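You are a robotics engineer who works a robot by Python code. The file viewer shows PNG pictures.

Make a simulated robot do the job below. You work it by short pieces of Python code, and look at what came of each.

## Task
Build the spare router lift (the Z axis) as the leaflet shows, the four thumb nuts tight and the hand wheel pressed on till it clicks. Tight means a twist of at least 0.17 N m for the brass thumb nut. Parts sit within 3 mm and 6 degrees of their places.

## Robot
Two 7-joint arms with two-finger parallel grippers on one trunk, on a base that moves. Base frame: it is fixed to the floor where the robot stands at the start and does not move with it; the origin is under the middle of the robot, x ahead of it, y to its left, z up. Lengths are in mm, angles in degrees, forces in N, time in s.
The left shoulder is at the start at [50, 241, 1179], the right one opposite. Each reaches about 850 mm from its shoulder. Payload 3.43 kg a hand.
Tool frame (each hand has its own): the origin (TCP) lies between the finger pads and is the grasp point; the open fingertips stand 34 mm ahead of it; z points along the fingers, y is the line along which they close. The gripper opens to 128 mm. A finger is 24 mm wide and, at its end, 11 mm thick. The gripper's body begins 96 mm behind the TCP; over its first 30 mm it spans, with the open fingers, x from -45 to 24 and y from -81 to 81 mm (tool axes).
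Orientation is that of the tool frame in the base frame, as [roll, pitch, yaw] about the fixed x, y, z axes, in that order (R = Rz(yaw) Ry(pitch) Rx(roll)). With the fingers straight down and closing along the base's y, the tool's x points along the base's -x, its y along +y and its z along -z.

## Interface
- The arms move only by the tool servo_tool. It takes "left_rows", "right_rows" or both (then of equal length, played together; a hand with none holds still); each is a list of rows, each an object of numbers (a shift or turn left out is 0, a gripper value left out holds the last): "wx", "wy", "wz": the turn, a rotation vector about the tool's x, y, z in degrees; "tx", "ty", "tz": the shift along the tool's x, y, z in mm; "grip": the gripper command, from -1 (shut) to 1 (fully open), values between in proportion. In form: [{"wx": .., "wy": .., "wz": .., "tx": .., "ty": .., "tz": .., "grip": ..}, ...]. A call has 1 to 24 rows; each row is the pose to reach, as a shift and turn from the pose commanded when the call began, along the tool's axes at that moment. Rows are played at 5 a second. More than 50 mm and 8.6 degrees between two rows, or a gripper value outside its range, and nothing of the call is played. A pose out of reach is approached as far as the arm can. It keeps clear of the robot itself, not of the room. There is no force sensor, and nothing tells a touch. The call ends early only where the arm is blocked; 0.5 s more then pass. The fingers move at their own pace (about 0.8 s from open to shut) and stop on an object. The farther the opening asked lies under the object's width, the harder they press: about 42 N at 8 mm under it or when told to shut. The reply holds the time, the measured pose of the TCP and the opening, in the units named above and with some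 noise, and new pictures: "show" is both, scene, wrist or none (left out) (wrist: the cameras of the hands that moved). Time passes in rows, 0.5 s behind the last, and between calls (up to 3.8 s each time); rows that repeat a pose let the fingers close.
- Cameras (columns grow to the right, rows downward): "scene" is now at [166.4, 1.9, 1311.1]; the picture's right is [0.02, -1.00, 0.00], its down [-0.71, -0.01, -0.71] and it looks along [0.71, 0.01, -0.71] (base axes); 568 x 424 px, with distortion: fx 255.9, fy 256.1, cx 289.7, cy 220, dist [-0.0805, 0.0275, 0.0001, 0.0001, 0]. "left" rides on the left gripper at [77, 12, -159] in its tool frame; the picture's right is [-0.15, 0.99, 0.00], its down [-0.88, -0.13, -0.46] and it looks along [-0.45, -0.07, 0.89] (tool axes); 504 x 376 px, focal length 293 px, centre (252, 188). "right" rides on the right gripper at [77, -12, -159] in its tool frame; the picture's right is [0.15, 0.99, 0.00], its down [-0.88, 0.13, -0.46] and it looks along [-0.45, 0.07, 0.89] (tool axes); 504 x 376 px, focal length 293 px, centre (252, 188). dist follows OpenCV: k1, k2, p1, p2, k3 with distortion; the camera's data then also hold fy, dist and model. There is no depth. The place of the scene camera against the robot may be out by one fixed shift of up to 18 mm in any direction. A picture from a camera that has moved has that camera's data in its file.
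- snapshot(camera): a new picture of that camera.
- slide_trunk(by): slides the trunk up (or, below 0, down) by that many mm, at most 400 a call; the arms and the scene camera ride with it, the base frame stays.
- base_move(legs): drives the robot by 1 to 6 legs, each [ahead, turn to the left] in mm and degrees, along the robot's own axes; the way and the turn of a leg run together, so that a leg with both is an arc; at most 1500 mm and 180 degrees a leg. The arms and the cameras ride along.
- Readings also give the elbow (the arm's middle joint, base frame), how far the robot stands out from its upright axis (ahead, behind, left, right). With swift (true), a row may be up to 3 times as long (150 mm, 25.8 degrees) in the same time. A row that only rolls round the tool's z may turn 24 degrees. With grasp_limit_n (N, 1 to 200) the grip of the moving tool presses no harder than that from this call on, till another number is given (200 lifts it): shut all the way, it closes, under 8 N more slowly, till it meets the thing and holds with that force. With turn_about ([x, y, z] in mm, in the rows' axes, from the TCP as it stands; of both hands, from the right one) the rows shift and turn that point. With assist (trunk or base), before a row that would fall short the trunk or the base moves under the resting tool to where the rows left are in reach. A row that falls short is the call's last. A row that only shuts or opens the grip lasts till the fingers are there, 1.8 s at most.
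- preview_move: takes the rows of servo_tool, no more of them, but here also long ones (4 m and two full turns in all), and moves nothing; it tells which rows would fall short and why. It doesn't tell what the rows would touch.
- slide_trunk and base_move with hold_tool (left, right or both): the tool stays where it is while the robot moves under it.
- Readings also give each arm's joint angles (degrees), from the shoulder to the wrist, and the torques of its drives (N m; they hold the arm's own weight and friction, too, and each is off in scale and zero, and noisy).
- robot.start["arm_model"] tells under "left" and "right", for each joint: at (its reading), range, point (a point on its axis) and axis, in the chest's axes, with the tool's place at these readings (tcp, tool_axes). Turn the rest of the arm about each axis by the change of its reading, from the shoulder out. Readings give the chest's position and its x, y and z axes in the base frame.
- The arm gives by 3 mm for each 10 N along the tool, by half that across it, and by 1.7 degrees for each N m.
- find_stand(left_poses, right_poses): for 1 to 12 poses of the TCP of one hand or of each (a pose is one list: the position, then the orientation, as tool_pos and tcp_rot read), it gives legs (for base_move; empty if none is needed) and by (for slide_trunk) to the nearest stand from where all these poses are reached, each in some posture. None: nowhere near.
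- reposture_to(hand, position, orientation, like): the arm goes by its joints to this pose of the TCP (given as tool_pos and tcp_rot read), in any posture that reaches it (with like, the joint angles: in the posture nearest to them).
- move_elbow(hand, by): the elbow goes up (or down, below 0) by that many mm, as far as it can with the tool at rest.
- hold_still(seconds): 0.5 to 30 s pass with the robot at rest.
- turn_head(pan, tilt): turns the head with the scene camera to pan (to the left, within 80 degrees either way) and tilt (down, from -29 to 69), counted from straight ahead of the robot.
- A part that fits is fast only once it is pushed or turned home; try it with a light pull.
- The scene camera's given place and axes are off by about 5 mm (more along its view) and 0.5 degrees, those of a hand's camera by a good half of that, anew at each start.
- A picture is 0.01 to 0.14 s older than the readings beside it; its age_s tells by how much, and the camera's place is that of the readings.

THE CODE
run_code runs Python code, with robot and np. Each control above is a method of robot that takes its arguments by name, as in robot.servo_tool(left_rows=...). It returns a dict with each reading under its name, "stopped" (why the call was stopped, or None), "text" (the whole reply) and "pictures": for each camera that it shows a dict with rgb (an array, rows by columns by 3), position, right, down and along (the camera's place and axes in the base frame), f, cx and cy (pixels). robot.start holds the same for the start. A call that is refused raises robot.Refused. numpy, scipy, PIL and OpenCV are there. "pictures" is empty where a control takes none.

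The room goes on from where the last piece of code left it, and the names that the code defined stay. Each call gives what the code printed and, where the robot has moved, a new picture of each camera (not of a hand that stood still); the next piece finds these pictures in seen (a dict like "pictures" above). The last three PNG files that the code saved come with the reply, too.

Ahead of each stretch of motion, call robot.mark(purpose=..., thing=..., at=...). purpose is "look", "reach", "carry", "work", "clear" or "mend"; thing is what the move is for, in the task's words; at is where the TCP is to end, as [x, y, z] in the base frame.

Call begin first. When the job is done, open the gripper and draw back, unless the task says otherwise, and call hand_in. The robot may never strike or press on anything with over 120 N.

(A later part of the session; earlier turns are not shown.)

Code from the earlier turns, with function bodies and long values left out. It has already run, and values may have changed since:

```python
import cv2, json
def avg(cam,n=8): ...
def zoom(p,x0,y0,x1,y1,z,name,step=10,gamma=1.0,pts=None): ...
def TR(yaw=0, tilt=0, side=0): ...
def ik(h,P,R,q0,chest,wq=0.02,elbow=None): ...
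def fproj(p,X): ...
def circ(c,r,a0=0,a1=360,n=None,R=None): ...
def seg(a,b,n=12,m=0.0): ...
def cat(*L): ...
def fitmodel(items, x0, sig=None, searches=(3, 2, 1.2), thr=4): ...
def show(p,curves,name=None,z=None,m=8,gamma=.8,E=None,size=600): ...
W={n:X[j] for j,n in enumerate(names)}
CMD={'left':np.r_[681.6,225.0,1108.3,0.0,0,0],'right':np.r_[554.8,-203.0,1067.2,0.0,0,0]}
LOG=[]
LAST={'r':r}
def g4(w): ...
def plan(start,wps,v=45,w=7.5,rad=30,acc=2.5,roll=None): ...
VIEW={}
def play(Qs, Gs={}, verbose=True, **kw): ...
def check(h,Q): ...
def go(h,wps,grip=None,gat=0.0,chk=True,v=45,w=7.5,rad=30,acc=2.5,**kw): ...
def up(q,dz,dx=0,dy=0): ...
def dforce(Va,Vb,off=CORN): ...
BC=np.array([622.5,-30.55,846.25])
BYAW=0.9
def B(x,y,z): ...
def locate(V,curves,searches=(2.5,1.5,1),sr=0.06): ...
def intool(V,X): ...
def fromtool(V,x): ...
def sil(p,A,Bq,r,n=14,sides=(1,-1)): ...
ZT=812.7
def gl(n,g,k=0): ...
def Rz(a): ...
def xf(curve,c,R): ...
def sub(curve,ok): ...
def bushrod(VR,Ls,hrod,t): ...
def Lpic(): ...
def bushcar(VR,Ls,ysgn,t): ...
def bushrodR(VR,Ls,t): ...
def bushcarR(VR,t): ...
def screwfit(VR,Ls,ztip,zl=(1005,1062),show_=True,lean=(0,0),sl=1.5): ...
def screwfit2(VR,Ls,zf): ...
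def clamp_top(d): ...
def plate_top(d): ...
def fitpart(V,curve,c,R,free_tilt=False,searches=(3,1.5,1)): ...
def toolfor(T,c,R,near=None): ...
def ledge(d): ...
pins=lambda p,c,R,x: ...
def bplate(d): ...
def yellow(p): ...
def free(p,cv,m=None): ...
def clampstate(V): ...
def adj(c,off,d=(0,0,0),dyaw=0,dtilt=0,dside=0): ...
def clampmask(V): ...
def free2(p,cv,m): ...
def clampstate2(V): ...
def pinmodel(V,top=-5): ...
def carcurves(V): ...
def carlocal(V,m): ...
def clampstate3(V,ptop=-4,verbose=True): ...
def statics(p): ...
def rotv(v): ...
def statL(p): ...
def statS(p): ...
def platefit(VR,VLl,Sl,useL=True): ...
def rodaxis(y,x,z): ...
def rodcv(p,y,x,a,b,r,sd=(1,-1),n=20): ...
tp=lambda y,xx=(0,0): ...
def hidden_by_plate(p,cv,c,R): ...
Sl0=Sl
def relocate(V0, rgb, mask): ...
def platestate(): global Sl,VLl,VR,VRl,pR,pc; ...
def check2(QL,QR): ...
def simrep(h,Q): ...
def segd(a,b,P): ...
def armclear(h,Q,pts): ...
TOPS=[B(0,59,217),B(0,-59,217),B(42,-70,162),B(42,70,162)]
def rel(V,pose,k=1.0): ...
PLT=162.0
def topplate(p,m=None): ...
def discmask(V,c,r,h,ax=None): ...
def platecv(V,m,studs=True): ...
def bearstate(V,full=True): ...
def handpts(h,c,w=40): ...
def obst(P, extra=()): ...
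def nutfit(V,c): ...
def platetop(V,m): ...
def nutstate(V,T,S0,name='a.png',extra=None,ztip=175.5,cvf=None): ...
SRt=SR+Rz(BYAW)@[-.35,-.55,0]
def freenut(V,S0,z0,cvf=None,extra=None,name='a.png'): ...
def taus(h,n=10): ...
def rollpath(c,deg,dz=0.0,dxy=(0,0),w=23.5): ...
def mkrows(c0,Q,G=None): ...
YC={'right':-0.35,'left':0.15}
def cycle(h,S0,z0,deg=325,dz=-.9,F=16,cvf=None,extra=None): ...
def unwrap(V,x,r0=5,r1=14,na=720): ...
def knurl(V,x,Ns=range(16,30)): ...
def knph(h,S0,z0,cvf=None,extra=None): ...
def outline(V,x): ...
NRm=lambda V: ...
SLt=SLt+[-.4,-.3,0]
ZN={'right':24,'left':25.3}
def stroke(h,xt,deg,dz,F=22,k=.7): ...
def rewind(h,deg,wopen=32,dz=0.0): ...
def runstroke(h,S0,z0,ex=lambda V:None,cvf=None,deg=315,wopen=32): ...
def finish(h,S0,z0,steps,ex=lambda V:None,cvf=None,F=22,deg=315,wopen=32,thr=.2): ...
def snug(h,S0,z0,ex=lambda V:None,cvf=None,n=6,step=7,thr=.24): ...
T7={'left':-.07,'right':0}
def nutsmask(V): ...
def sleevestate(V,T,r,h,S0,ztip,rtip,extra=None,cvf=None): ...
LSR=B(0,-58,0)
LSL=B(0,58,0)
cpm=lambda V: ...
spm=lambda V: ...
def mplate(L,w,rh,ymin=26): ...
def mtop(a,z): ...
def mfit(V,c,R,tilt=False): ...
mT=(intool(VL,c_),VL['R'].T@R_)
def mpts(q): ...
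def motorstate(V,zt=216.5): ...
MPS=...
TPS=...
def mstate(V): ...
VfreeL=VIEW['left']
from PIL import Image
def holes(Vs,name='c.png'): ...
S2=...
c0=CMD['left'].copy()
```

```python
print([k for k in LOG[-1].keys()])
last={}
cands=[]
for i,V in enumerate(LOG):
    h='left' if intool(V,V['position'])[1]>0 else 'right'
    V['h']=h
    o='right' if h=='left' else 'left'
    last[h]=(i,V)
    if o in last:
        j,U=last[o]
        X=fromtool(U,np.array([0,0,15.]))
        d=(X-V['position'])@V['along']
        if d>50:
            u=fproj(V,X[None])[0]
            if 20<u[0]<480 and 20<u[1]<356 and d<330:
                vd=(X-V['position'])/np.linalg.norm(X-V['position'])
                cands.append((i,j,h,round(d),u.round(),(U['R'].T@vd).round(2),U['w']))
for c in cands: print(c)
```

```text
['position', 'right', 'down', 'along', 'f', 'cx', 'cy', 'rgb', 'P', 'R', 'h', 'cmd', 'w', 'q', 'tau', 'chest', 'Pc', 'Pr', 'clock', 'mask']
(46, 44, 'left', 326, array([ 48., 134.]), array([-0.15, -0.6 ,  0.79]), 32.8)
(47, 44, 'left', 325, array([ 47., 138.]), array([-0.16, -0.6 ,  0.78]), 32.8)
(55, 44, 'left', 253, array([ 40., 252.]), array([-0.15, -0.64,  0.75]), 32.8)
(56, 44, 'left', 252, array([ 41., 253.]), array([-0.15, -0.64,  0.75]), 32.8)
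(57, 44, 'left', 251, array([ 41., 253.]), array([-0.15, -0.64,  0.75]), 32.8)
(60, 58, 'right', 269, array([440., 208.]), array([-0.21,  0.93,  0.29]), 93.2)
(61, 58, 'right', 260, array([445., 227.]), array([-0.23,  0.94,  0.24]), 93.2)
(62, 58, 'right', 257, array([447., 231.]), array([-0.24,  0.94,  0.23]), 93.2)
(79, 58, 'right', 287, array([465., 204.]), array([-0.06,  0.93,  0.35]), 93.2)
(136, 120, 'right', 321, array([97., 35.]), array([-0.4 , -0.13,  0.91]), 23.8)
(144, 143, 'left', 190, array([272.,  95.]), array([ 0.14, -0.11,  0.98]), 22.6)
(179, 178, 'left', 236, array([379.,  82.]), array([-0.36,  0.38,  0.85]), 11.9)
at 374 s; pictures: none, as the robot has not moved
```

```python
V=VIEW['left']
def rect(V,x=12.,ys=(-60,60),zs=(-50,40),s=9):
    yy,zz=np.meshgrid(np.arange(ys[0],ys[1],1/s),np.arange(zs[0],zs[1],1/s))
    P=np.stack([np.full_like(yy,x),yy,zz],-1).reshape(-1,3)@V['R'].T+V['P']
    u=fproj(V,P).reshape(yy.shape+(2,)).astype(np.float32)
    im=cv2.remap(V['rgb'].astype(np.float32),u[...,0],u[...,1],cv2.INTER_CUBIC)
    im=np.clip((np.clip(im,0,255)/255)**.7*255,0,255).astype(np.uint8).copy()
    for y in range(ys[0],ys[1],10):
        cv2.line(im,(int((y-ys[0])*s),0),(int((y-ys[0])*s),im.shape[0]),(255,255,0),1) if y%10==0 else 0
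        cv2.putText(im,str(y),(int((y-ys[0])*s)+2,12),0,.45,(255,255,0))
    for z in range(zs[0],zs[1],10):
        cv2.line(im,(0,int((z-zs[0])*s)),(im.shape[1],int((z-zs[0])*s)),(255,255,0),1)
        cv2.putText(im,str(z),(2,int((z-zs[0])*s)-2),0,.45,(255,255,0))
    return Image.fromarray(im)
rect(V).save('a.png')
Vr=VIEW['right'];Vr2=dict(Vr);Vr2['rgb']=avg('right',8)['rgb']
rect(Vr2).save('b.png');print(Vr['w'])
S=dict(S2);S['rgb']=avg('scene',16)['rgb']
zoom(S,450,40,568,170,9,'c.png',gamma=.6)
```

```text
23.9
at 374 s; pictures: a.png, b.png, c.png
```

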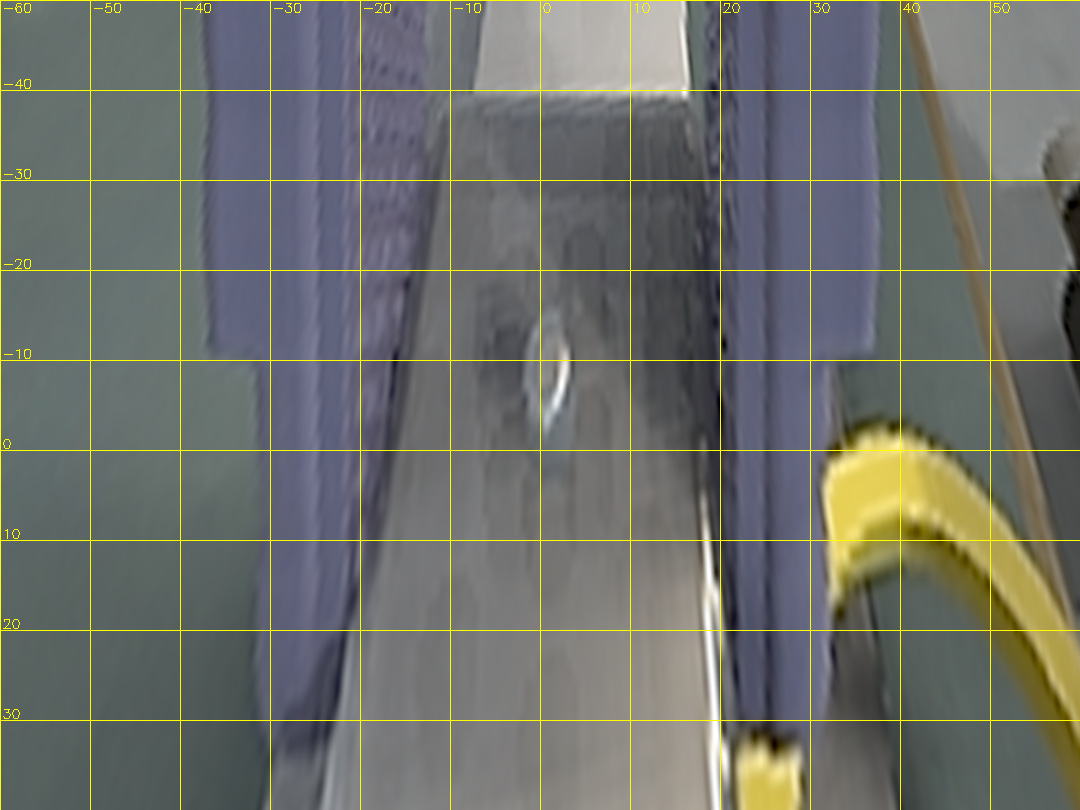

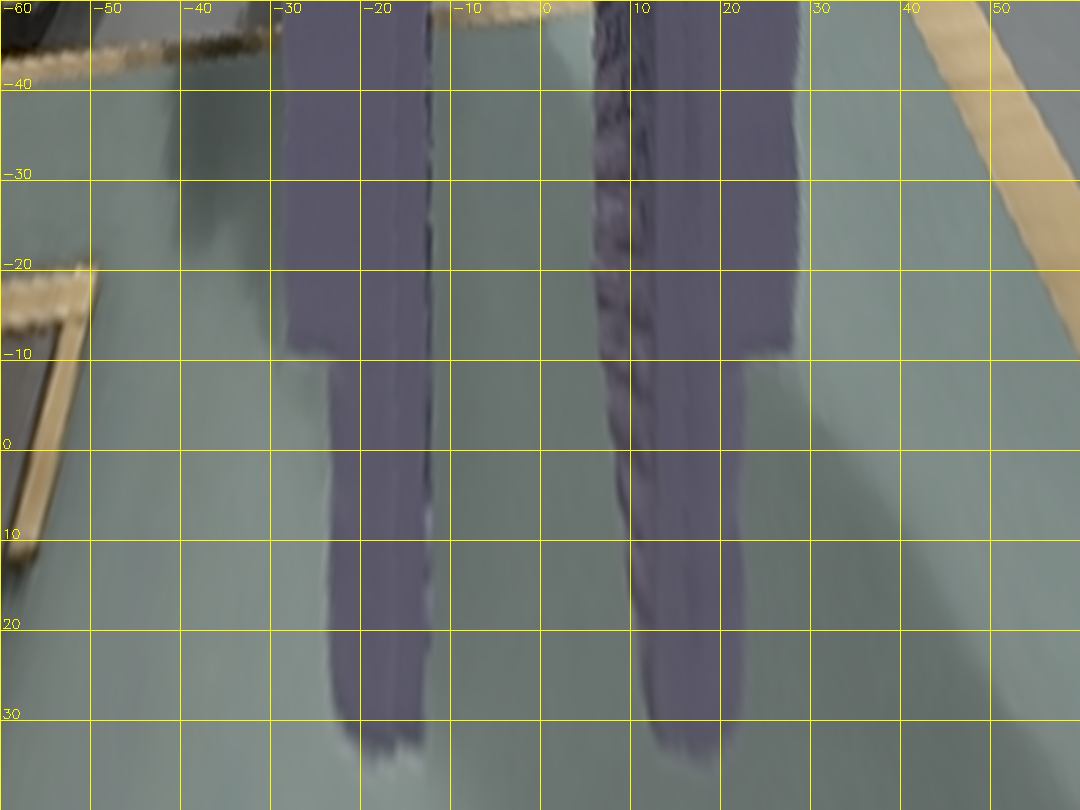

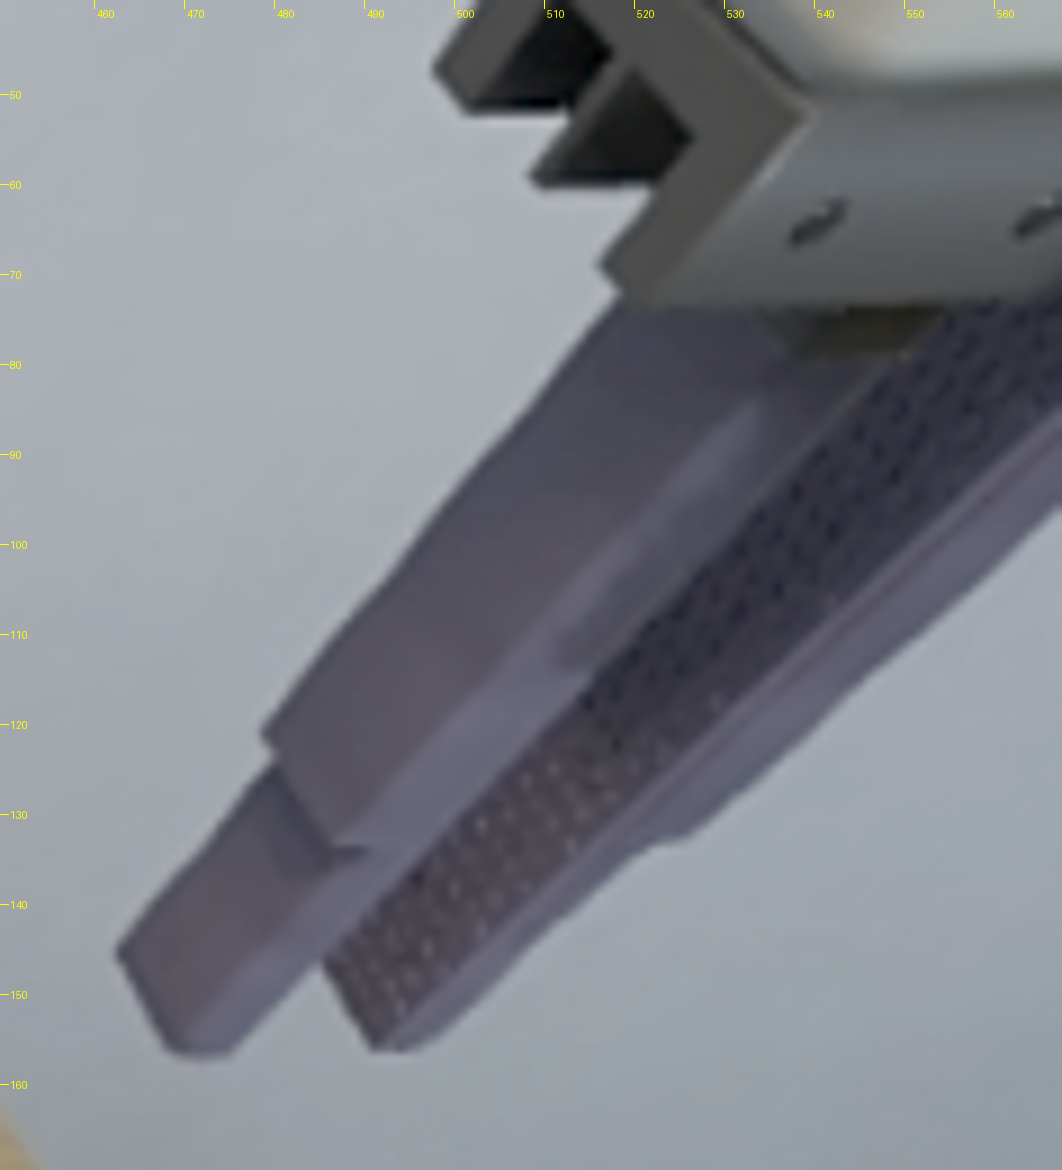

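```python
print(W['nutB'],W['nutC'],W['wheel'],YC,ZN,T7,TOPS)
print(robot.start['right_tool_pos'],robot.start['right_tcp_rot'],robot.start['left_tool_pos'],robot.start['left_tcp_rot'],LAST['r']['right_elbow'])
c0=CMD['left']
for yaw in (90,135,180,225,270):
    pc=np.r_[W['nutC'][:2],ZT+38,yaw,0,0]
    Q=plan(c0,[up(c0,60),np.r_[pc[:2]+[-30,-120],1100,yaw*.7+27,0,0],up(pc,45),pc]);print(yaw,len(Q),end=' ');simrep('left',Q)
    for S0 in (LSR,LSL):
        for y2 in (268,):
            ps=np.r_[S0[:2],S0[2]+221+25.4,y2,0,0]
            Q2=np.vstack([Q,plan(pc,[up(pc,60),np.r_[pc[:2]+[-50,-200],1190,y2,0,0],up(ps,70),ps])]);print('    ',end='');simrep('left',Q2)
```

```text
[625.49 427.25 826.91] [730.27 407.79 827.33] [629.24 177.45 830.74] {'right': -0.35, 'left': 0.15} {'right': 24, 'left': 25.3} {'left': -0.07, 'right': 0} [array([ 621.57,   28.44, 1063.25]), array([ 623.43,  -89.54, 1063.25]), array([ 665.59,  -99.88, 1008.25]), array([ 663.4 ,   40.1 , 1008.25])]
[391.5, -201.3, 1065.8] [180.0, 0.0, -180.0] [517.3, 227.0, 1108.4] [179.9, 0.0, 180.0] [378.9, -484.5, 1282.5]
90 17 left q end [  89.   46. -109.   59.  -80.   73.  -78.] qmin [  89.   11. -109.   59.  -80.   73.  -78.] qmax [118.  48. -93.  80. -60.  99. -22.] err 0.0 elbow end [ 444.  450. 1169.] max|y| 457.0
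    left q end [ 121.   -9. -108.   61.  -52.   87.  152.] qmin [  89.  -10. -111.   54.  -80.   73.  -78.] qmax [129.  48. -93.  80. -49. 101. 152.] err 0.0 elbow end [ 476.  173. 1331.] max|y| 457.0
    left q end [ 125.   12. -110.   83.  -55.   84.  151.] qmin [  89.   11. -111.   59.  -80.   73.  -78.] qmax [130.  48. -93.  83. -51. 102. 151.] err 0.0 elbow end [ 470.  287. 1347.] max|y| 457.0
135 17 left q end [  91.   45. -113.   59.  -77.   72.  -33.] qmin [  91.   11. -113.   59.  -77.   72.  -33.] qmax [119.  47. -93.  81. -60.  98. -21.] err 0.0 elbow end [ 446.  448. 1176.] max|y| 455.0
    left q end [ 123.   -9. -110.   61.  -50.   86.  151.] qmin [  91.  -10. -113.   54.  -77.   72.  -33.] qmax [131.  47. -93.  81. -47. 100. 151.] err 0.0 elbow end [ 473.  172. 1335.] max|y| 455.0
    left q end [ 126.   11. -112.   83.  -53.   83.  150.] qmin [  91.   11. -113.   59.  -77.   72.  -33.] qmax [131.  47. -93.  83. -50. 100. 150.] err 0.0 elbow end [ 467.  284. 1353.] max|y| 455.0
180 19 left q end [  94.   44. -118.   59.  -74.   70.   11.] qmin [  94.   11. -118.   59.  -74.   70.  -23.] qmax [121.  46. -93.  83. -60.  96.  12.] err 0.0 elbow end [ 448.  445. 1184.] max|y| 452.0
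    left q end [ 124.  -10. -112.   61.  -48.   85.  150.] qmin [  94.  -11. -118.   53.  -74.   70.  -23.] qmax [132.  46. -93.  83. -46.  99. 150.] err 0.0 elbow end [ 470.  170. 1339.] max|y| 452.0
    left q end [ 127.   11. -114.   83.  -51.   82.  149.] qmin [  94.   10. -118.   59.  -74.   70.  -23.] qmax [132.  46. -93.  83. -48.  99. 149.] err 0.0 elbow end [ 463.  281. 1359.] max|y| 452.0
225 23 left q end [  96.   43. -124.   59.  -70.   68.   56.] qmin [  96.   11. -124.   59.  -70.   68.  -23.] qmax [123.  45. -93.  84. -60.  93.  56.] err 0.0 elbow end [ 451.  441. 1194.] max|y| 448.0
    left q end [ 124.  -10. -113.   61.  -46.   85.  149.] qmin [  96.  -11. -124.   53.  -70.   68.  -23.] qmax [133.  45. -93.  84. -44.  98. 149.] err 0.0 elbow end [ 467.  168. 1342.] max|y| 448.0
    left q end [ 129.   10. -116.   83.  -50.   81.  148.] qmin [  96.   10. -124.   59.  -70.   68.  -23.] qmax [133.  45. -93.  84. -46.  98. 148.] err 0.0 elbow end [ 460.  279. 1364.] max|y| 448.0
270 29 left q end [  99.   42. -130.   59.  -65.   65.   99.] qmin [  99.   11. -130.   59.  -66.   65.  -23.] qmax [126.  43. -93.  84. -60.  92. 100.] err 0.0 elbow end [ 455.  436. 1204.] max|y| 443.0
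    left q end [ 125.  -11. -115.   61.  -44.   84.  149.] qmin [  99.  -11. -130.   53.  -66.   65.  -23.] qmax [134.  43. -93.  84. -42.  97. 149.] err 0.0 elbow end [ 465.  166. 1345.] max|y| 443.0
    left q end [ 130.   10. -117.   83.  -48.   80.  147.] qmin [  99.    9. -130.   59.  -66.   65.  -23.] qmax [134.  43. -93.  84. -45.  97. 147.] err 0.0 elbow end [ 457.  276. 1368.] max|y| 443.0
at 374 s; pictures: none, as the robot has not moved
```

```python
c0=CMD['left'].copy()
pc=np.r_[W['nutC'][:2]+[1.2,0],ZT+38,180,0,0]
c1=up(c0,4.2,0,.6)
zt=TR(*c0[3:])[:,2]
c2=c1.copy();c2[:3]-=zt*52
QL=np.vstack([c1,c1,plan(c1,[c2,np.r_[690,230,1120,135,-4,0],up(pc,120),up(pc,36)],rad=[18,90,50])])
GL=[None]*len(QL);GL[0]=g4(58);GL[10]=g4(36)
QR=plan(CMD['right'],[np.r_[460,-300,1120,-180,0,0]],v=25)
simrep('left',QL);simrep('right',QR)
print(QL.round(1));check2(QL,QR)
print([round(obst(handpts('left',c,58),[((-21,-21,202),(21,21,242)),((-3,-3,242),(3,3,255))]),1) for c in QL])
```

```text
left q end [  98.   45. -117.   61.  -74.   74.   12.] qmin [  98.   12. -117.   61.  -74.   74.  -23.] qmax [120.  46. -93.  82. -60.  93.  12.] err 0.0 elbow end [ 444.  449. 1199.] max|y| 453.0
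right q end [131.  73. -96. 127. -59. 109.  59.] qmin [123.  56. -98. 105. -75.  96.  44.] qmax [131.  73. -96. 127. -59. 109.  59.] err 0.0 elbow end [ 300. -531. 1250.] max|y| 531.0
[[ 625.1  -24.1 1102.4   90.8  -10.1    0.2]
 [ 625.1  -24.1 1102.4   90.8  -10.1    0.2]
 [ 625.1  -22.6 1110.8   90.8  -10.1    0.2]
 [ 625.1  -18.2 1135.8   90.8  -10.1    0.2]
 [ 632.1   11.4 1150.    95.6   -9.4    0.1]
 [ 642.4   50.3 1144.7  102.6   -8.4    0.1]
 [ 652.7   89.1 1139.3  109.6   -7.5    0.1]
 [ 663.   127.9 1134.   116.6   -6.5    0.1]
 [ 673.2  166.5 1128.4  123.6   -5.6    0. ]
 [ 682.6  202.9 1119.1  130.6   -4.7    0. ]
 [ 691.1  236.5 1105.1  137.6   -3.9    0. ]
 [ 698.6  267.4 1086.9  144.6   -3.2    0. ]
 [ 705.4  295.9 1064.6  151.7   -2.5    0. ]
 [ 711.9  323.7 1041.3  158.7   -1.9    0. ]
 [ 718.3  351.5 1017.9  165.8   -1.3    0. ]
 [ 724.8  379.4  994.4  172.8   -0.6    0. ]
 [ 730.2  402.4  960.3  178.6   -0.1    0. ]
 [ 731.5  407.8  920.6  180.     0.     0. ]
 [ 731.5  407.8  895.2  180.     0.     0. ]
 [ 731.5  407.8  886.7  180.     0.     0. ]]
every row is in reach
[np.float64(5.4), np.float64(5.4), np.float64(5.4), np.float64(13.2), np.float64(29.5), np.float64(42.7), np.float64(53.2), np.float64(76.4), np.float64(108.9), np.float64(140.5), np.float64(168.3), np.float64(192.1), np.float64(212.3), np.float64(236.1), np.float64(257.3), np.float64(277.0), np.float64(287.1), np.float64(287.7), np.float64(287.7), np.float64(287.6)]
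at 374 s; pictures: scene
```

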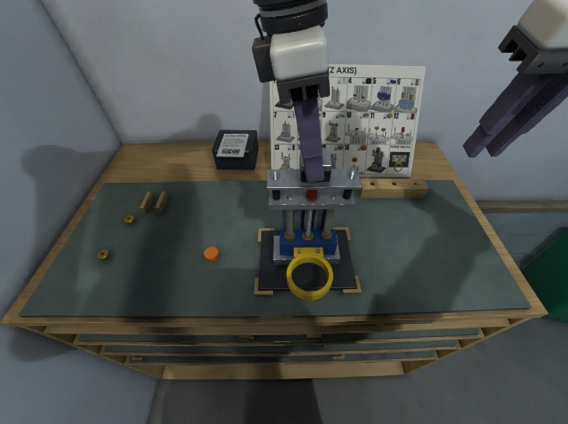

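```python
els=[]
for V in LOG:
    if V['h']=='right':
        q,e,el=ik('right',V['cmd'][:3],TR(*V['cmd'][3:]),V['q'],V['chest'],wq=.02);els.append(el)
els=np.array(els);k=np.argsort(els[:,1])[:6];print(els[k].round())
print(robot.start['right_elbow'])
for p in ([460,-300,1120,-180,0,0],[480,-270,1130,-180,0,0],[450,-250,1130,-180,0,0],[440,-230,1110,-180,0,0]):
    QR=plan(CMD['right'],[np.array(p,float)],v=25);simrep('right',QR)
    H=handpts('right',np.array(p,float),24);print('  dist to stud axis',np.linalg.norm(H[:,:2]-LSR[:2],axis=1).min().round())
```

```text
[[ 277. -544. 1157.]
 [ 282. -543. 1150.]
 [ 283. -543. 1151.]
 [ 283. -542. 1150.]
 [ 378. -485. 1280.]
 [ 413. -480. 1161.]]
[273.4, -455.5, 1190.3]
right q end [131.  73. -96. 127. -59. 109.  59.] qmin [123.  56. -98. 105. -75.  96.  44.] qmax [131.  73. -96. 127. -59. 109.  59.] err 0.0 elbow end [ 300. -531. 1250.] max|y| 531.0
  dist to stud axis 186.0
right q end [130.  65. -96. 123. -58. 106.  62.] qmin [123.  56. -98. 105. -75.  96.  44.] qmax [130.  65. -96. 123. -58. 106.  62.] err 0.0 elbow end [ 330. -513. 1273.] max|y| 513.0
  dist to stud axis 151.0
right q end [132.  64. -94. 128. -54. 104.  68.] qmin [123.  56. -98. 105. -75.  96.  44.] qmax [132.  64. -94. 128. -54. 104.  68.] err 0.0 elbow end [ 329. -511. 1280.] max|y| 511.0
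  dist to stud axis 144.0
right q end [131.  62. -95. 133. -54. 100.  73.] qmin [123.  56. -98. 105. -75.  96.  45.] qmax [131.  62. -95. 133. -54. 100.  73.] err 0.0 elbow end [ 338. -506. 1283.] max|y| 506.0
  dist to stud axis 133.0
at 374 s; pictures: none, as the robot has not moved
```

```python
QR=plan(CMD['right'],[np.r_[460,-300,1120,-180,0,0]],v=22)
robot.mark(purpose='clear',thing='motor plate; then reach for the third thumb nut',at=list(QL[-1][:3].round(1)))
play({'left':QL,'right':QR},{'left':GL})
V=VIEW['left']
n_,h_=nutfit(V,np.r_[W['nutC'][:2],ZT+14]);print(intool(V,n_))
show(V,[circ(n_,12.1,n=20),circ(h_,3.1,n=10)],'a.png',size=700,m=25)
```

```text
left #194 t 378.2 cmd [731.47 407.79 886.7  180.     0.     0.  ] dev [ 0.13  1.61 -1.2 ] [ 2.56  2.03 -0.15] [-0.03  0.1  -0.05] w 35.6 
   q [  97.8   45.4 -117.6   60.7  -74.    73.9   11.7] tau [14.24 -0.07  7.91 -1.39 -0.15 -0.09  0.03] elb [444.6, 450.3, 1201.5] chest [164.3, 0.3, 1178.0]
right #195 t 378.2 cmd [ 460. -300. 1120. -180.    0.    0.] dev [-0.2 -0.7  0.1] [-1.64 -0.61  1.58] [ 0.3  -0.11 -0.32] w 23.9 
   q [131.   72.8 -95.5 126.9 -59.2 108.6  58.3] tau [ 6.61 -6.5   4.56 -2.45 -0.15 -0.07 -0.08] elb [299.8, -529.0, 1247.5] chest [164.3, 0.3, 1178.0]
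nut [732.09 409.52 826.7 ] 11.594217988714995 [732.07 409.41 826.7 ] 3.174436462615773
[-0.62  0.14 59.33]
at 378 s; pictures: scene, right, left, a.png
```

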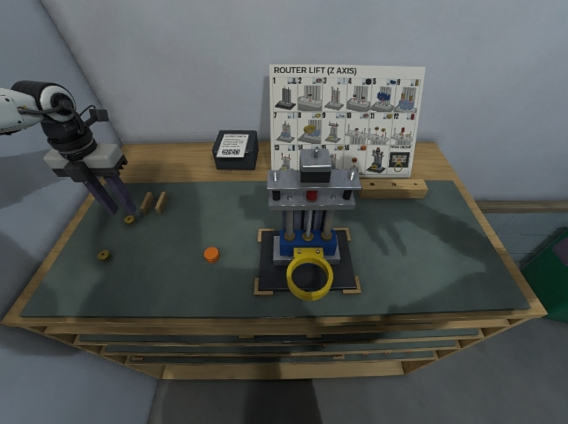

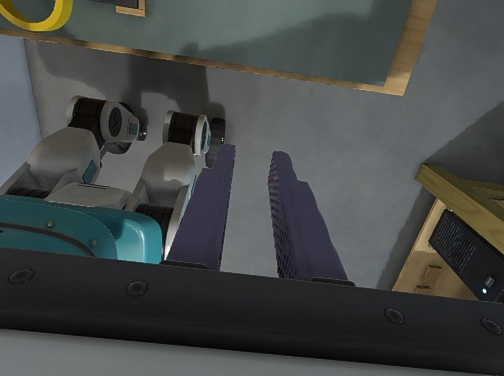

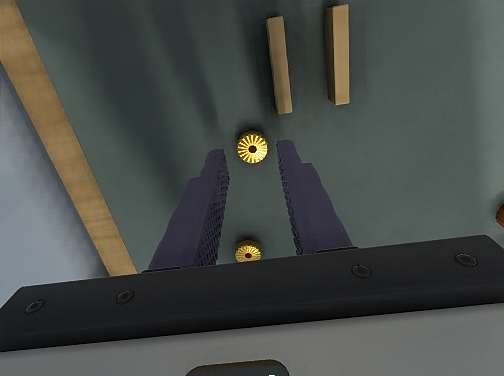

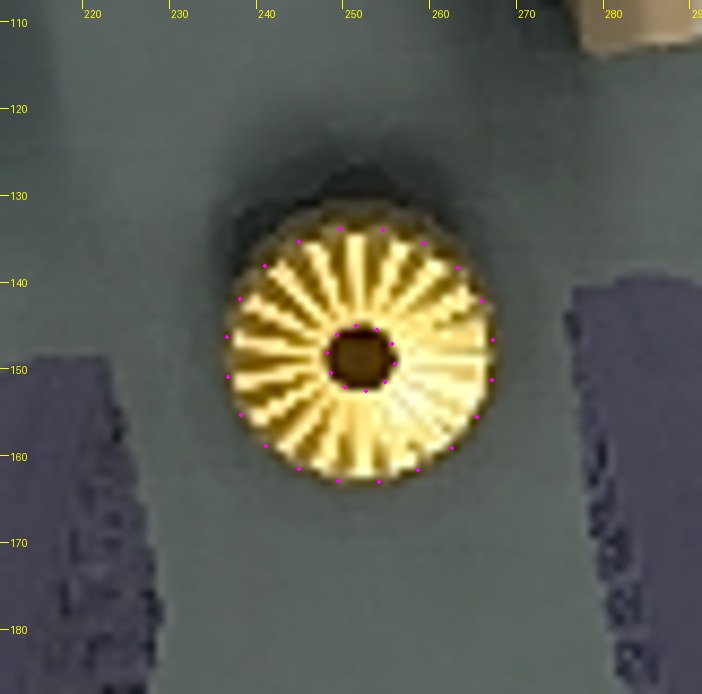

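```python
c0=CMD['left'].copy()
pc=np.r_[c0[0]-.6,c0[1]+.1,ZT+38.4,180,0,0]
robot.mark(purpose='reach',thing='brass thumb nut',at=list(pc[:3].round(1)))
Q=plan(c0,[pc],v=20,acc=1.5);Q=np.vstack([Q,pc])
play({'left':Q},{'left':gl(len(Q),-1,len(Q)-1)},grasp_limit_n=22)
V=VIEW['left']
n_,h_=nutfit(V,np.r_[n_[:2],ZT+14]);print(intool(V,n_),intool(V,h_))
TnC=(intool(V,h_),None)
show(V,[circ(n_,12.1,n=20),circ(h_,3.1,n=10)],'a.png',size=700,m=25)
# edges of the motor plate for locating
MPC=B(0,0,202)
def motormask(V):
    m=np.zeros((376,504),np.uint8)
    P=np.array([B(x,y,z) for x in(-21,21) for y in(-21,21) for z in(202,242)]+[B(0,0,255)])
    cv2.fillConvexPoly(m,cv2.convexHull(np.clip(fproj(V,P),-2000,2000).round().astype(np.int32)),1)
    for s in(1,-1):
        P=np.vstack([circ(B(0,58*s,z),3.5,n=10)[0] for z in(202,217)]);cv2.fillConvexPoly(m,cv2.convexHull(np.clip(fproj(V,P),-2000,2000).round().astype(np.int32)),1)
    return cv2.dilate(m,np.ones((5,5),np.uint8))>0
def mptop(V,m):
    cv=xf(cat(seg([-19,70,0],[19,70,0],22),seg([-19,-70,0],[19,-70,0],22),*[seg([sx*21,sy*24,0],[sx*21,sy*68,0],24) for sx in(1,-1) for sy in(1,-1)]),MPC,Rz(BYAW))
    mm=motormask(V)
    return free(V,cv,mm if m is None else (mm|m))
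ps=np.r_[LSR[:2]+[2,0],LSR[2]+216.5+14+25.4+7,268,0,0]
Q=plan(pc,[up(pc,70),np.r_[690,260,1090,205,0,0],np.r_[630,-20,1175,255,0,0],up(ps,45),ps],rad=[40,90,40,25])
simrep('left',Q);print(Q.round(1))
MOT=[((-21,-21,202),(21,21,242)),((-3,-3,242),(3,3,255)),((-21,-70,198),(21,70,202))]
print([round(obst(np.vstack([handpts('left',c,24),circ(c[:3]-[0,0,39.4],7,n=8)[0]]),MOT)) for c in Q])
```

```text
left #196 t 380.5 cmd [730.87 407.89 851.1  180.     0.     0.  ] dev [-0.57 -1.09  0.9 ] [-0.51 -1.23 -1.06] [-0.06  0.17  0.09] w 23.4 
   q [  93.6   44.6 -117.5   59.4  -74.4   70.3   11.5] tau [13.97  0.    7.81 -1.44 -0.02 -0.04 -0.01] elb [450.0, 443.8, 1184.6] chest [164.2, 0.4, 1178.0]
nut [731.26 406.59 826.7 ] 11.564073857931275 [731.33 406.5  826.7 ] 3.2335092740385463
[ 1.    0.1  24.32] [ 1.07  0.18 24.32]
left q end [ 125.  -11. -113.   58.  -45.   87.  148.] qmin [  95.  -12. -117.   53.  -74.   71.   12.] qmax [ 130.   46. -110.   80.  -44.   94.  148.] err 0.0 elbow end [ 464.  165. 1346.] max|y| 453.0
[[ 730.9  407.9  859.7  180.     0.     0. ]
 [ 730.9  407.9  885.3  180.     0.     0. ]
 [ 728.5  399.4  924.7  181.4    0.     0. ]
 [ 721.7  374.9  958.8  185.6    0.     0. ]
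 [ 714.1  347.1  990.5  190.3    0.     0. ]
 [ 706.4  319.4 1022.2  195.     0.     0. ]
 [ 698.6  290.2 1052.4  199.9    0.     0. ]
 [ 690.3  257.2 1078.4  205.6    0.     0. ]
 [ 681.8  220.7 1099.   212.     0.     0. ]
 [ 673.2  181.6 1113.8  219.     0.     0. ]
 [ 664.6  141.6 1125.9  226.1    0.     0. ]
 [ 656.1  101.7 1138.1  233.3    0.     0. ]
 [ 647.5   61.7 1150.2  240.4    0.     0. ]
 [ 639.    21.8 1162.3  247.5    0.     0. ]
 [ 631.6  -17.7 1169.9  254.7    0.     0. ]
 [ 627.6  -55.9 1164.1  261.8    0.     0. ]
 [ 625.5  -86.8 1143.2  267.7    0.     0. ]
 [ 625.4  -88.5 1117.7  268.     0.     0. ]
 [ 625.4  -88.5 1109.2  268.     0.     0. ]]
[288, 288, 278, 254, 227, 206, 192, 183, 159, 126, 94, 72, 57, 42, 30, 28, 30, 15, 7]
at 381 s; pictures: scene, left, a.png
```

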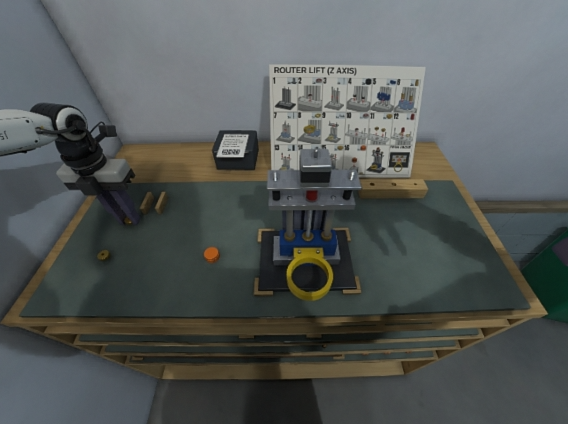

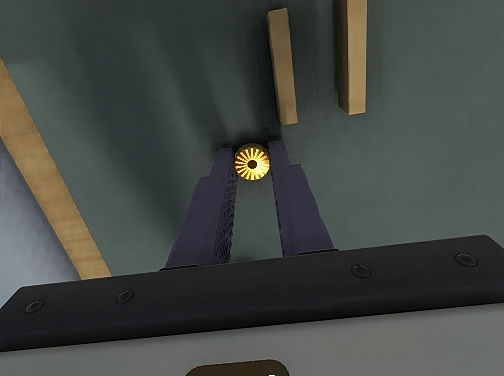

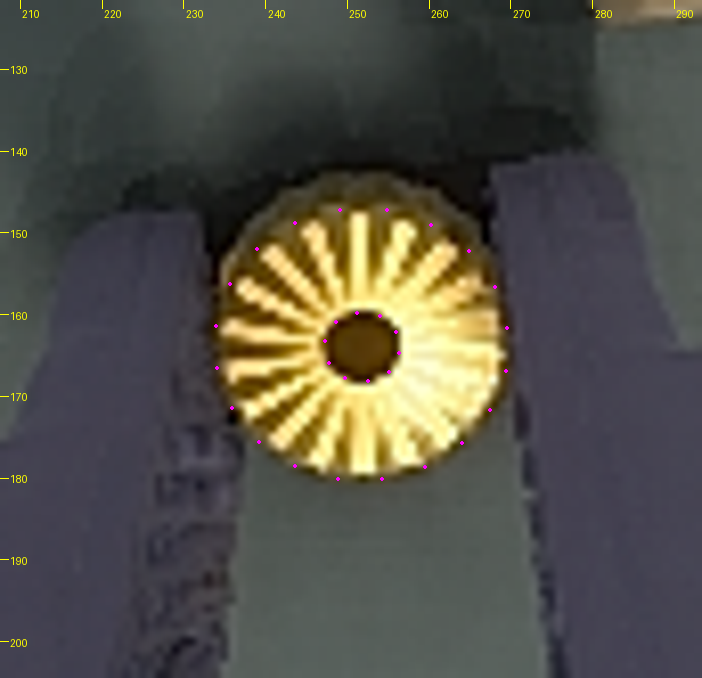

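```python
S=dict(Sl0);S['rgb']=avg('scene',12)['rgb']
S=locate(S,[TPS,sub(statS(S),statS(S)[0][:,2]<BC[2]+140),sil(S,LSL+[0,0,166],LSL+[0,0,184],6.5,6),sil(S,LSR+[0,0,166],LSR+[0,0,184],6.5,6)],sr=.1)
x,i=fitmodel([(S,lambda x:xf(MPS,MPC+[0,x[0],x[1]],Rz(BYAW+x[2])))],[0,0,0],[1,2,.5],(2,1.2,1));print('plate dy,dz,dyaw',x,i['mad'])
show(S,[xf(MPS,MPC,Rz(BYAW)),TPS,circ(B(0,0,254),3,n=6),circ(B(0,0,242),3,n=6)],'c.png',size=1100,m=20)
TnC=(np.array([.62,.1,25.4]),None)
robot.mark(purpose='carry',thing='brass thumb nut to the right long stud',at=list(ps[:3].round(1)))
assert check('left',Q)
play({'left':Q})
Vl,c=nutstate(VIEW['left'],TnC,LSR,ztip=216.5,cvf=mptop)
```

```text
locate [-1.09 -1.11  1.09  0.18 -0.05 -0.05] mad 0.18 n 239 sd [0.51 0.47 0.32]
plate dy,dz,dyaw [-0.28  0.68  0.34] 0.23
left #197 t 384.8 cmd [ 625.41  -88.54 1109.15  268.      0.      0.  ] dev [-1.81 -0.16 -0.65] [-1.68  0.4  -0.52] [-0.17  0.09 -0.26] w 23.6 
   q [ 125.1  -10.3 -112.3   58.6  -45.8   87.2  148.6] tau [13.34  4.21  5.85 -3.45  0.   -0.09 -0.12] elb [464.0, 168.7, 1346.3] chest [165.0, 0.0, 1179.6]
locate [-1.03 -0.02  1.95  0.01  0.01  0.03] mad 0.14 n 37 sd [0.27 2.   0.4 ]
nut top - stud (B axes) [ -0.74   0.73 238.85] disc fit in tool [ 0.43  0.17 25.4 ] 11.785848515206853
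at 385 s; pictures: scene, left, c.png, a.png
```

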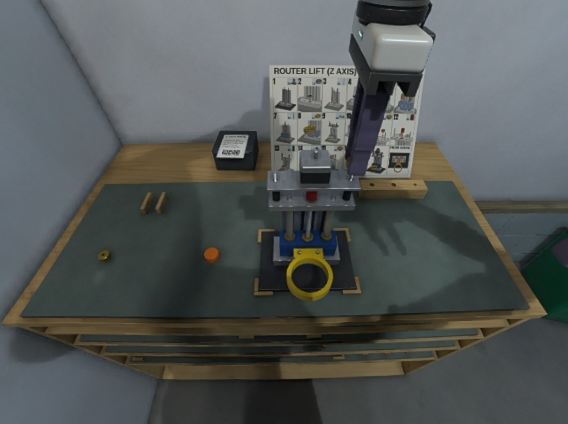

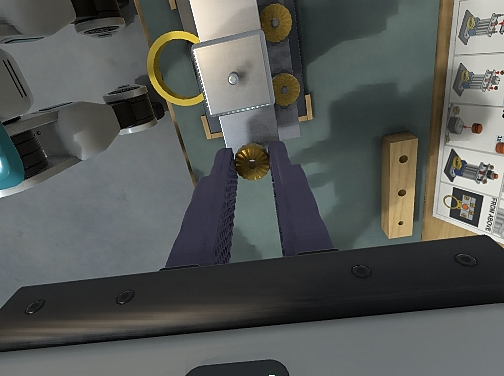

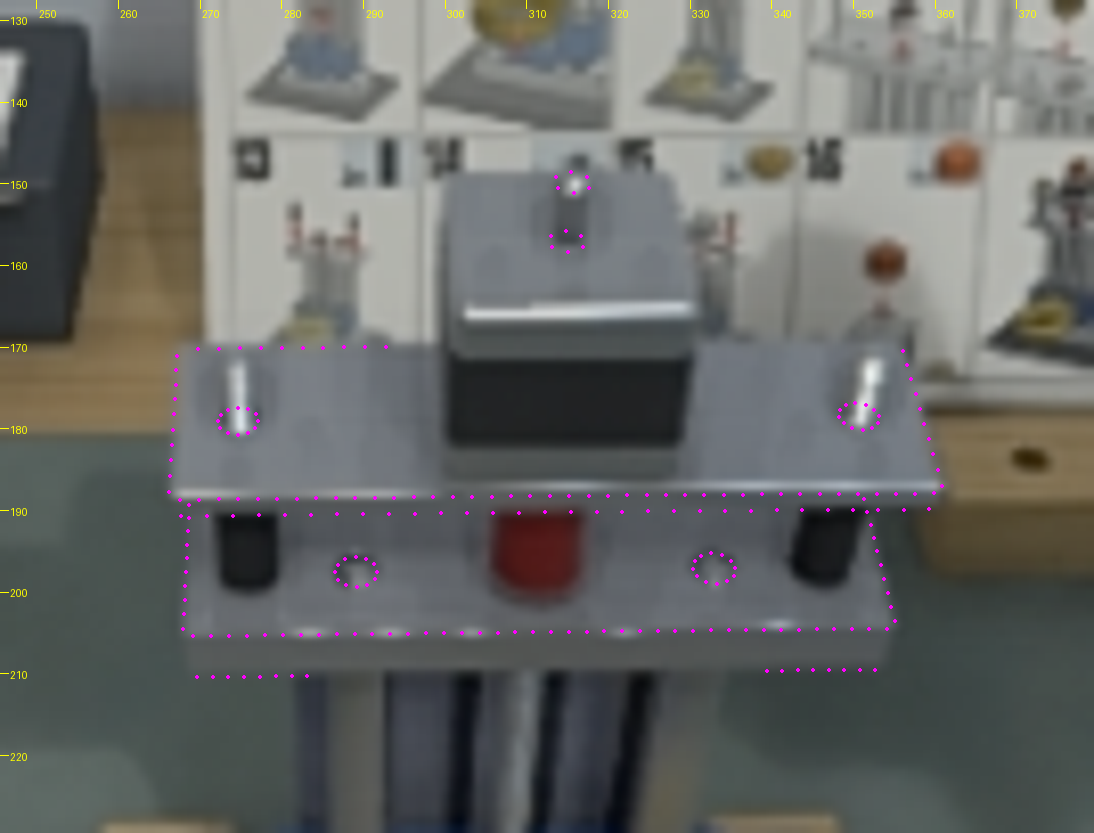

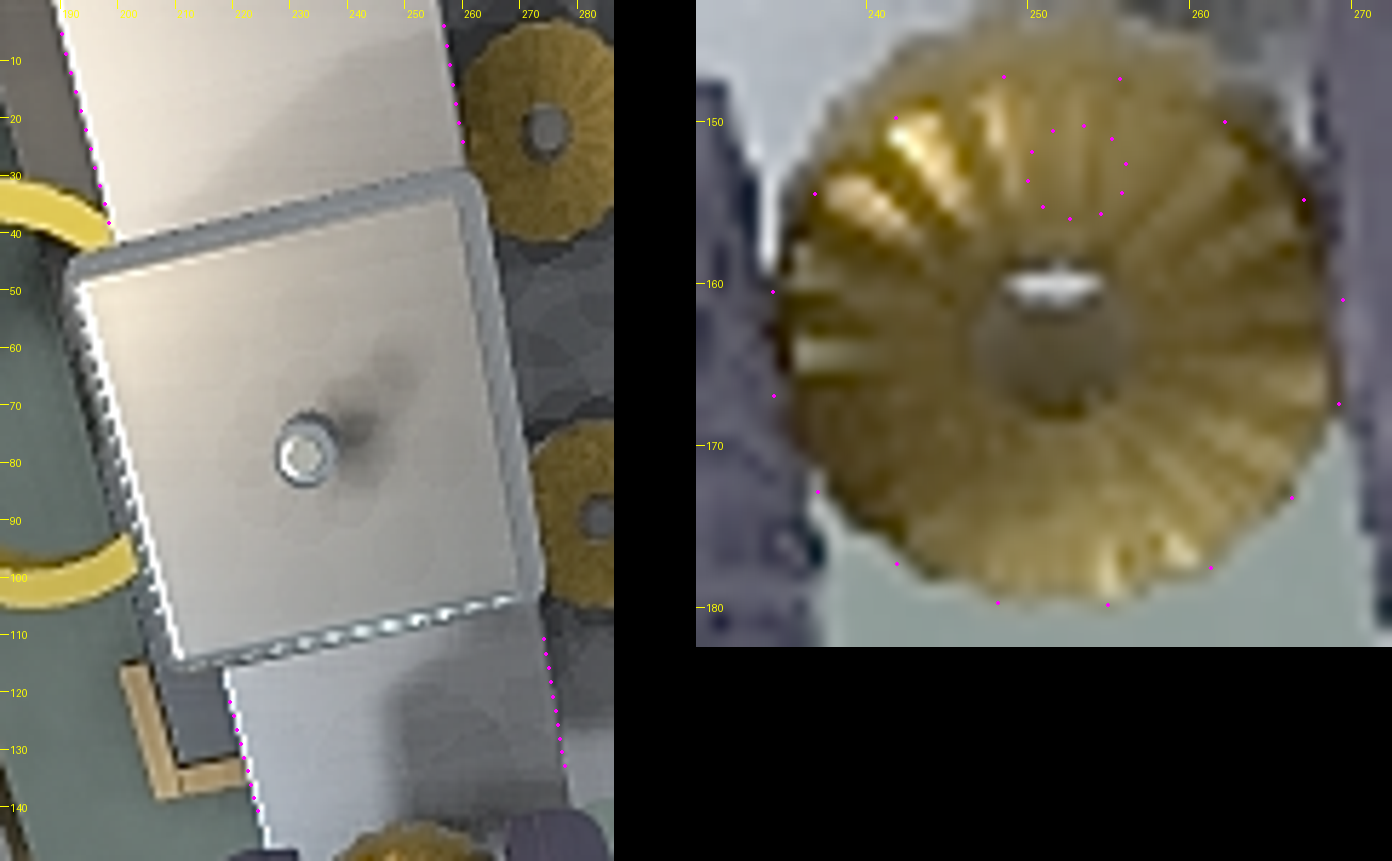

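```python
def hull(V,P,d=5):
    m=np.zeros((376,504),np.uint8);cv2.fillConvexPoly(m,cv2.convexHull(np.clip(fproj(V,np.array(P)),-2000,2000).round().astype(np.int32)),1)
    return cv2.dilate(m,np.ones((d,d),np.uint8))>0
def lowfeat(V,m):
    mm=motormask(V)|hull(V,[B(x,y,z) for x in(-21,21) for y in(-70,70) for z in(198,202)])
    if m is not None: mm=mm|m
    tp=xf(cat(seg([42,-68,0],[42,68,0],50),seg([22,70,0],[40,70,0],10),seg([22,-70,0],[40,-70,0],10)),B(0,0,PLT),Rz(BYAW))
    nu=cat(circ(SRt+[0,0,175.6],11.9,n=30),circ(SLt+[0,0,175.6],11.9,n=30),circ(SRt+[0,0,175.8],3.1,n=12),circ(SLt+[0,0,175.8],3.1,n=12))
    return cat(free(V,tp,mm|nutsmask(V)),free(V,nu,mm))
V=VIEW['left'];c=fromtool(V,TnC[0]);m=discmask(V,c,12.5,8)
Vl=locate(V,[lowfeat(V,m),mptop(V,m)],(3,1.5,1),sr=.07)
def mbody(x,a=20.9,z=241):
    return xf(cat(*[seg([-17,s*a,z-202],[17,s*a,z-202],16) for s in(1,-1)],*[seg([s*a,-17,z-202],[s*a,17,z-202],16) for s in(1,-1)]),MPC+[x[0],x[1],0],Rz(BYAW+x[2]))
show(Vl,[lowfeat(V,m),mptop(V,m),mbody([0,0,0]),circ(B(0,0,254),2.3,n=8),circ(B(0,0,242),3,n=8)],'b.png',size=1200,m=10)
print((fromtool(Vl,TnC[0])-LSR)@Rz(BYAW))
S=dict(Sl0);S['rgb']=avg('scene',12)['rgb']
S=locate(S,[TPS,sub(statS(S),statS(S)[0][:,2]<BC[2]+140),sil(S,LSL+[0,0,166],LSL+[0,0,184],6.5,6),sil(S,LSR+[0,0,166],LSR+[0,0,184],6.5,6)],sr=.1)
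c=fromtool(Vl,TnC[0])
show(S,[circ(c-[0,0,14],6,n=12),circ(LSR+[0,0,216.5],2.3,n=6)],'c.png',size=700,m=14,gamma=.6)
```

```text
locate [-1.   -0.04  1.74  0.01  0.02  0.05] mad 0.22 n 125 sd [0.25 0.3  0.22]
[ -0.73   0.71 238.65]
locate [-0.98 -0.88  2.12  0.15 -0.13 -0.07] mad 0.16 n 238 sd [0.51 0.47 0.32]
at 385 s; pictures: b.png, c.png
```

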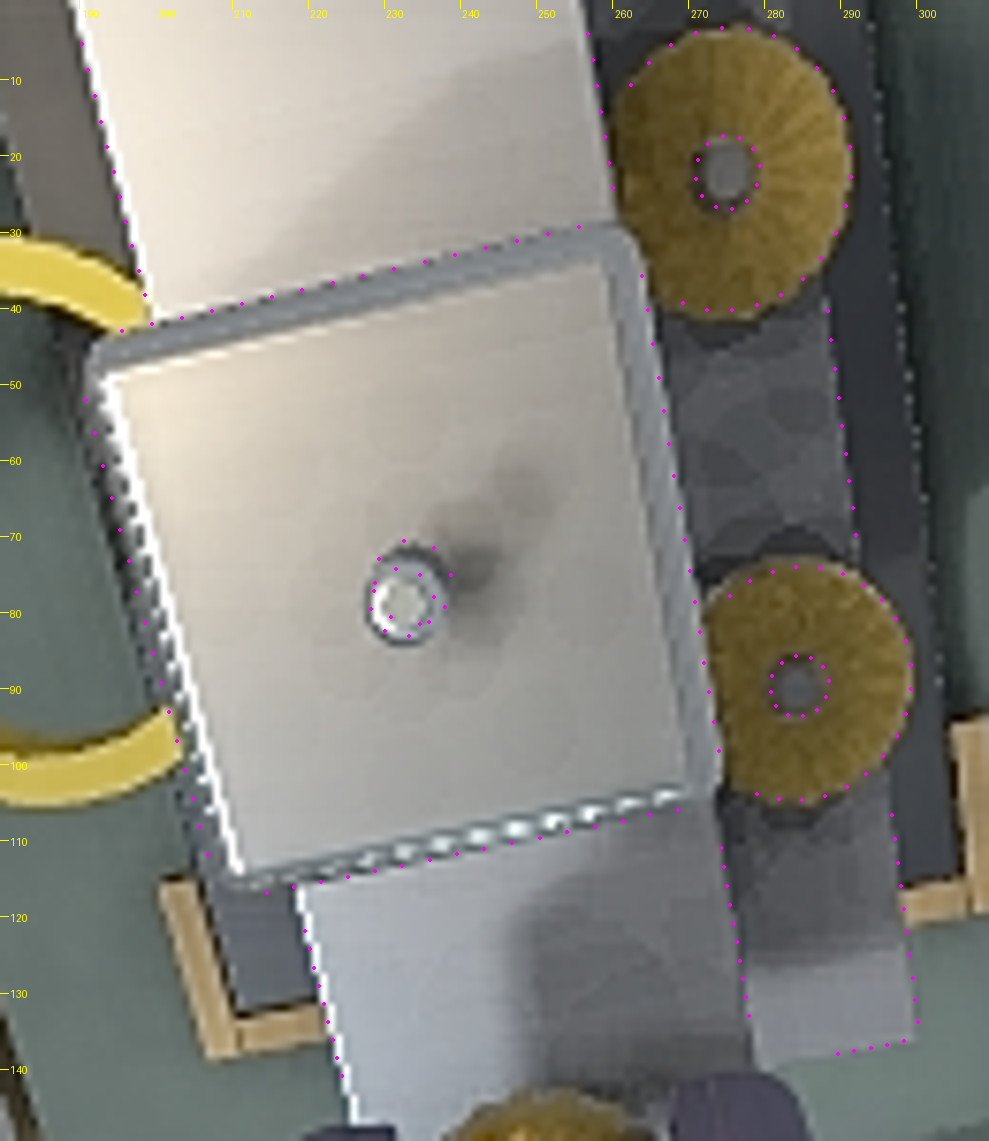

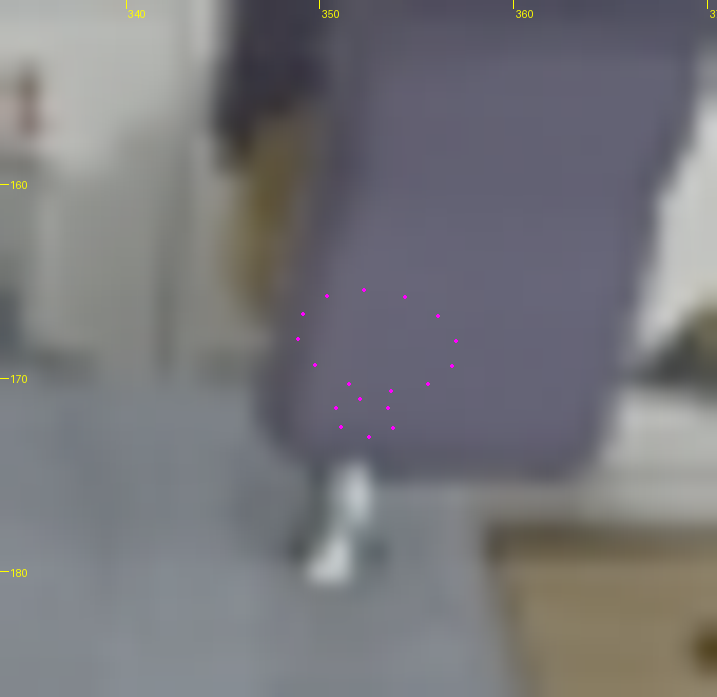

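```python
def cvm(V,m):
    mb=free(V,mbody([0,0,0],20.7,240.6),m)
    return cat(lowfeat(V,m),mptop(V,m),mb)
c0=CMD['left'].copy()
robot.mark(purpose='carry',thing='brass thumb nut onto the right long stud',at=list(up(c0,-17,.7,-.7)[:3].round(1)))
play({'left':np.array([up(c0,-3,.5,-.5),up(c0,-6.2,.7,-.7)])})
VfN=VIEW['left']
Vl,c=nutstate(VIEW['left'],TnC,LSR,ztip=216.5,cvf=cvm)
```

```text
left #198 t 385.5 cmd [ 626.11  -89.24 1102.95  268.      0.      0.  ] dev [-2.21  0.84  0.25] [-1.79  1.25  0.07] [-0.17  0.03 -0.29] w 23.6 
   q [ 124.8  -10.3 -112.8   59.3  -45.8   86.3  148.7] tau [12.46  4.17  6.13 -3.35 -0.05 -0.05 -0.01] elb [464.2, 167.8, 1348.3] chest [165.0, 0.0, 1179.7]
locate [-2.43 -0.85  0.75  0.14 -0.24  0.02] mad 0.28 n 178 sd [0.16 0.15 0.17]
nut top - stud (B axes) [ -0.94   0.55 231.98] disc fit in tool [ 0.42  0.15 25.4 ] 11.773309580403835
at 386 s; pictures: scene, left, a.png
```

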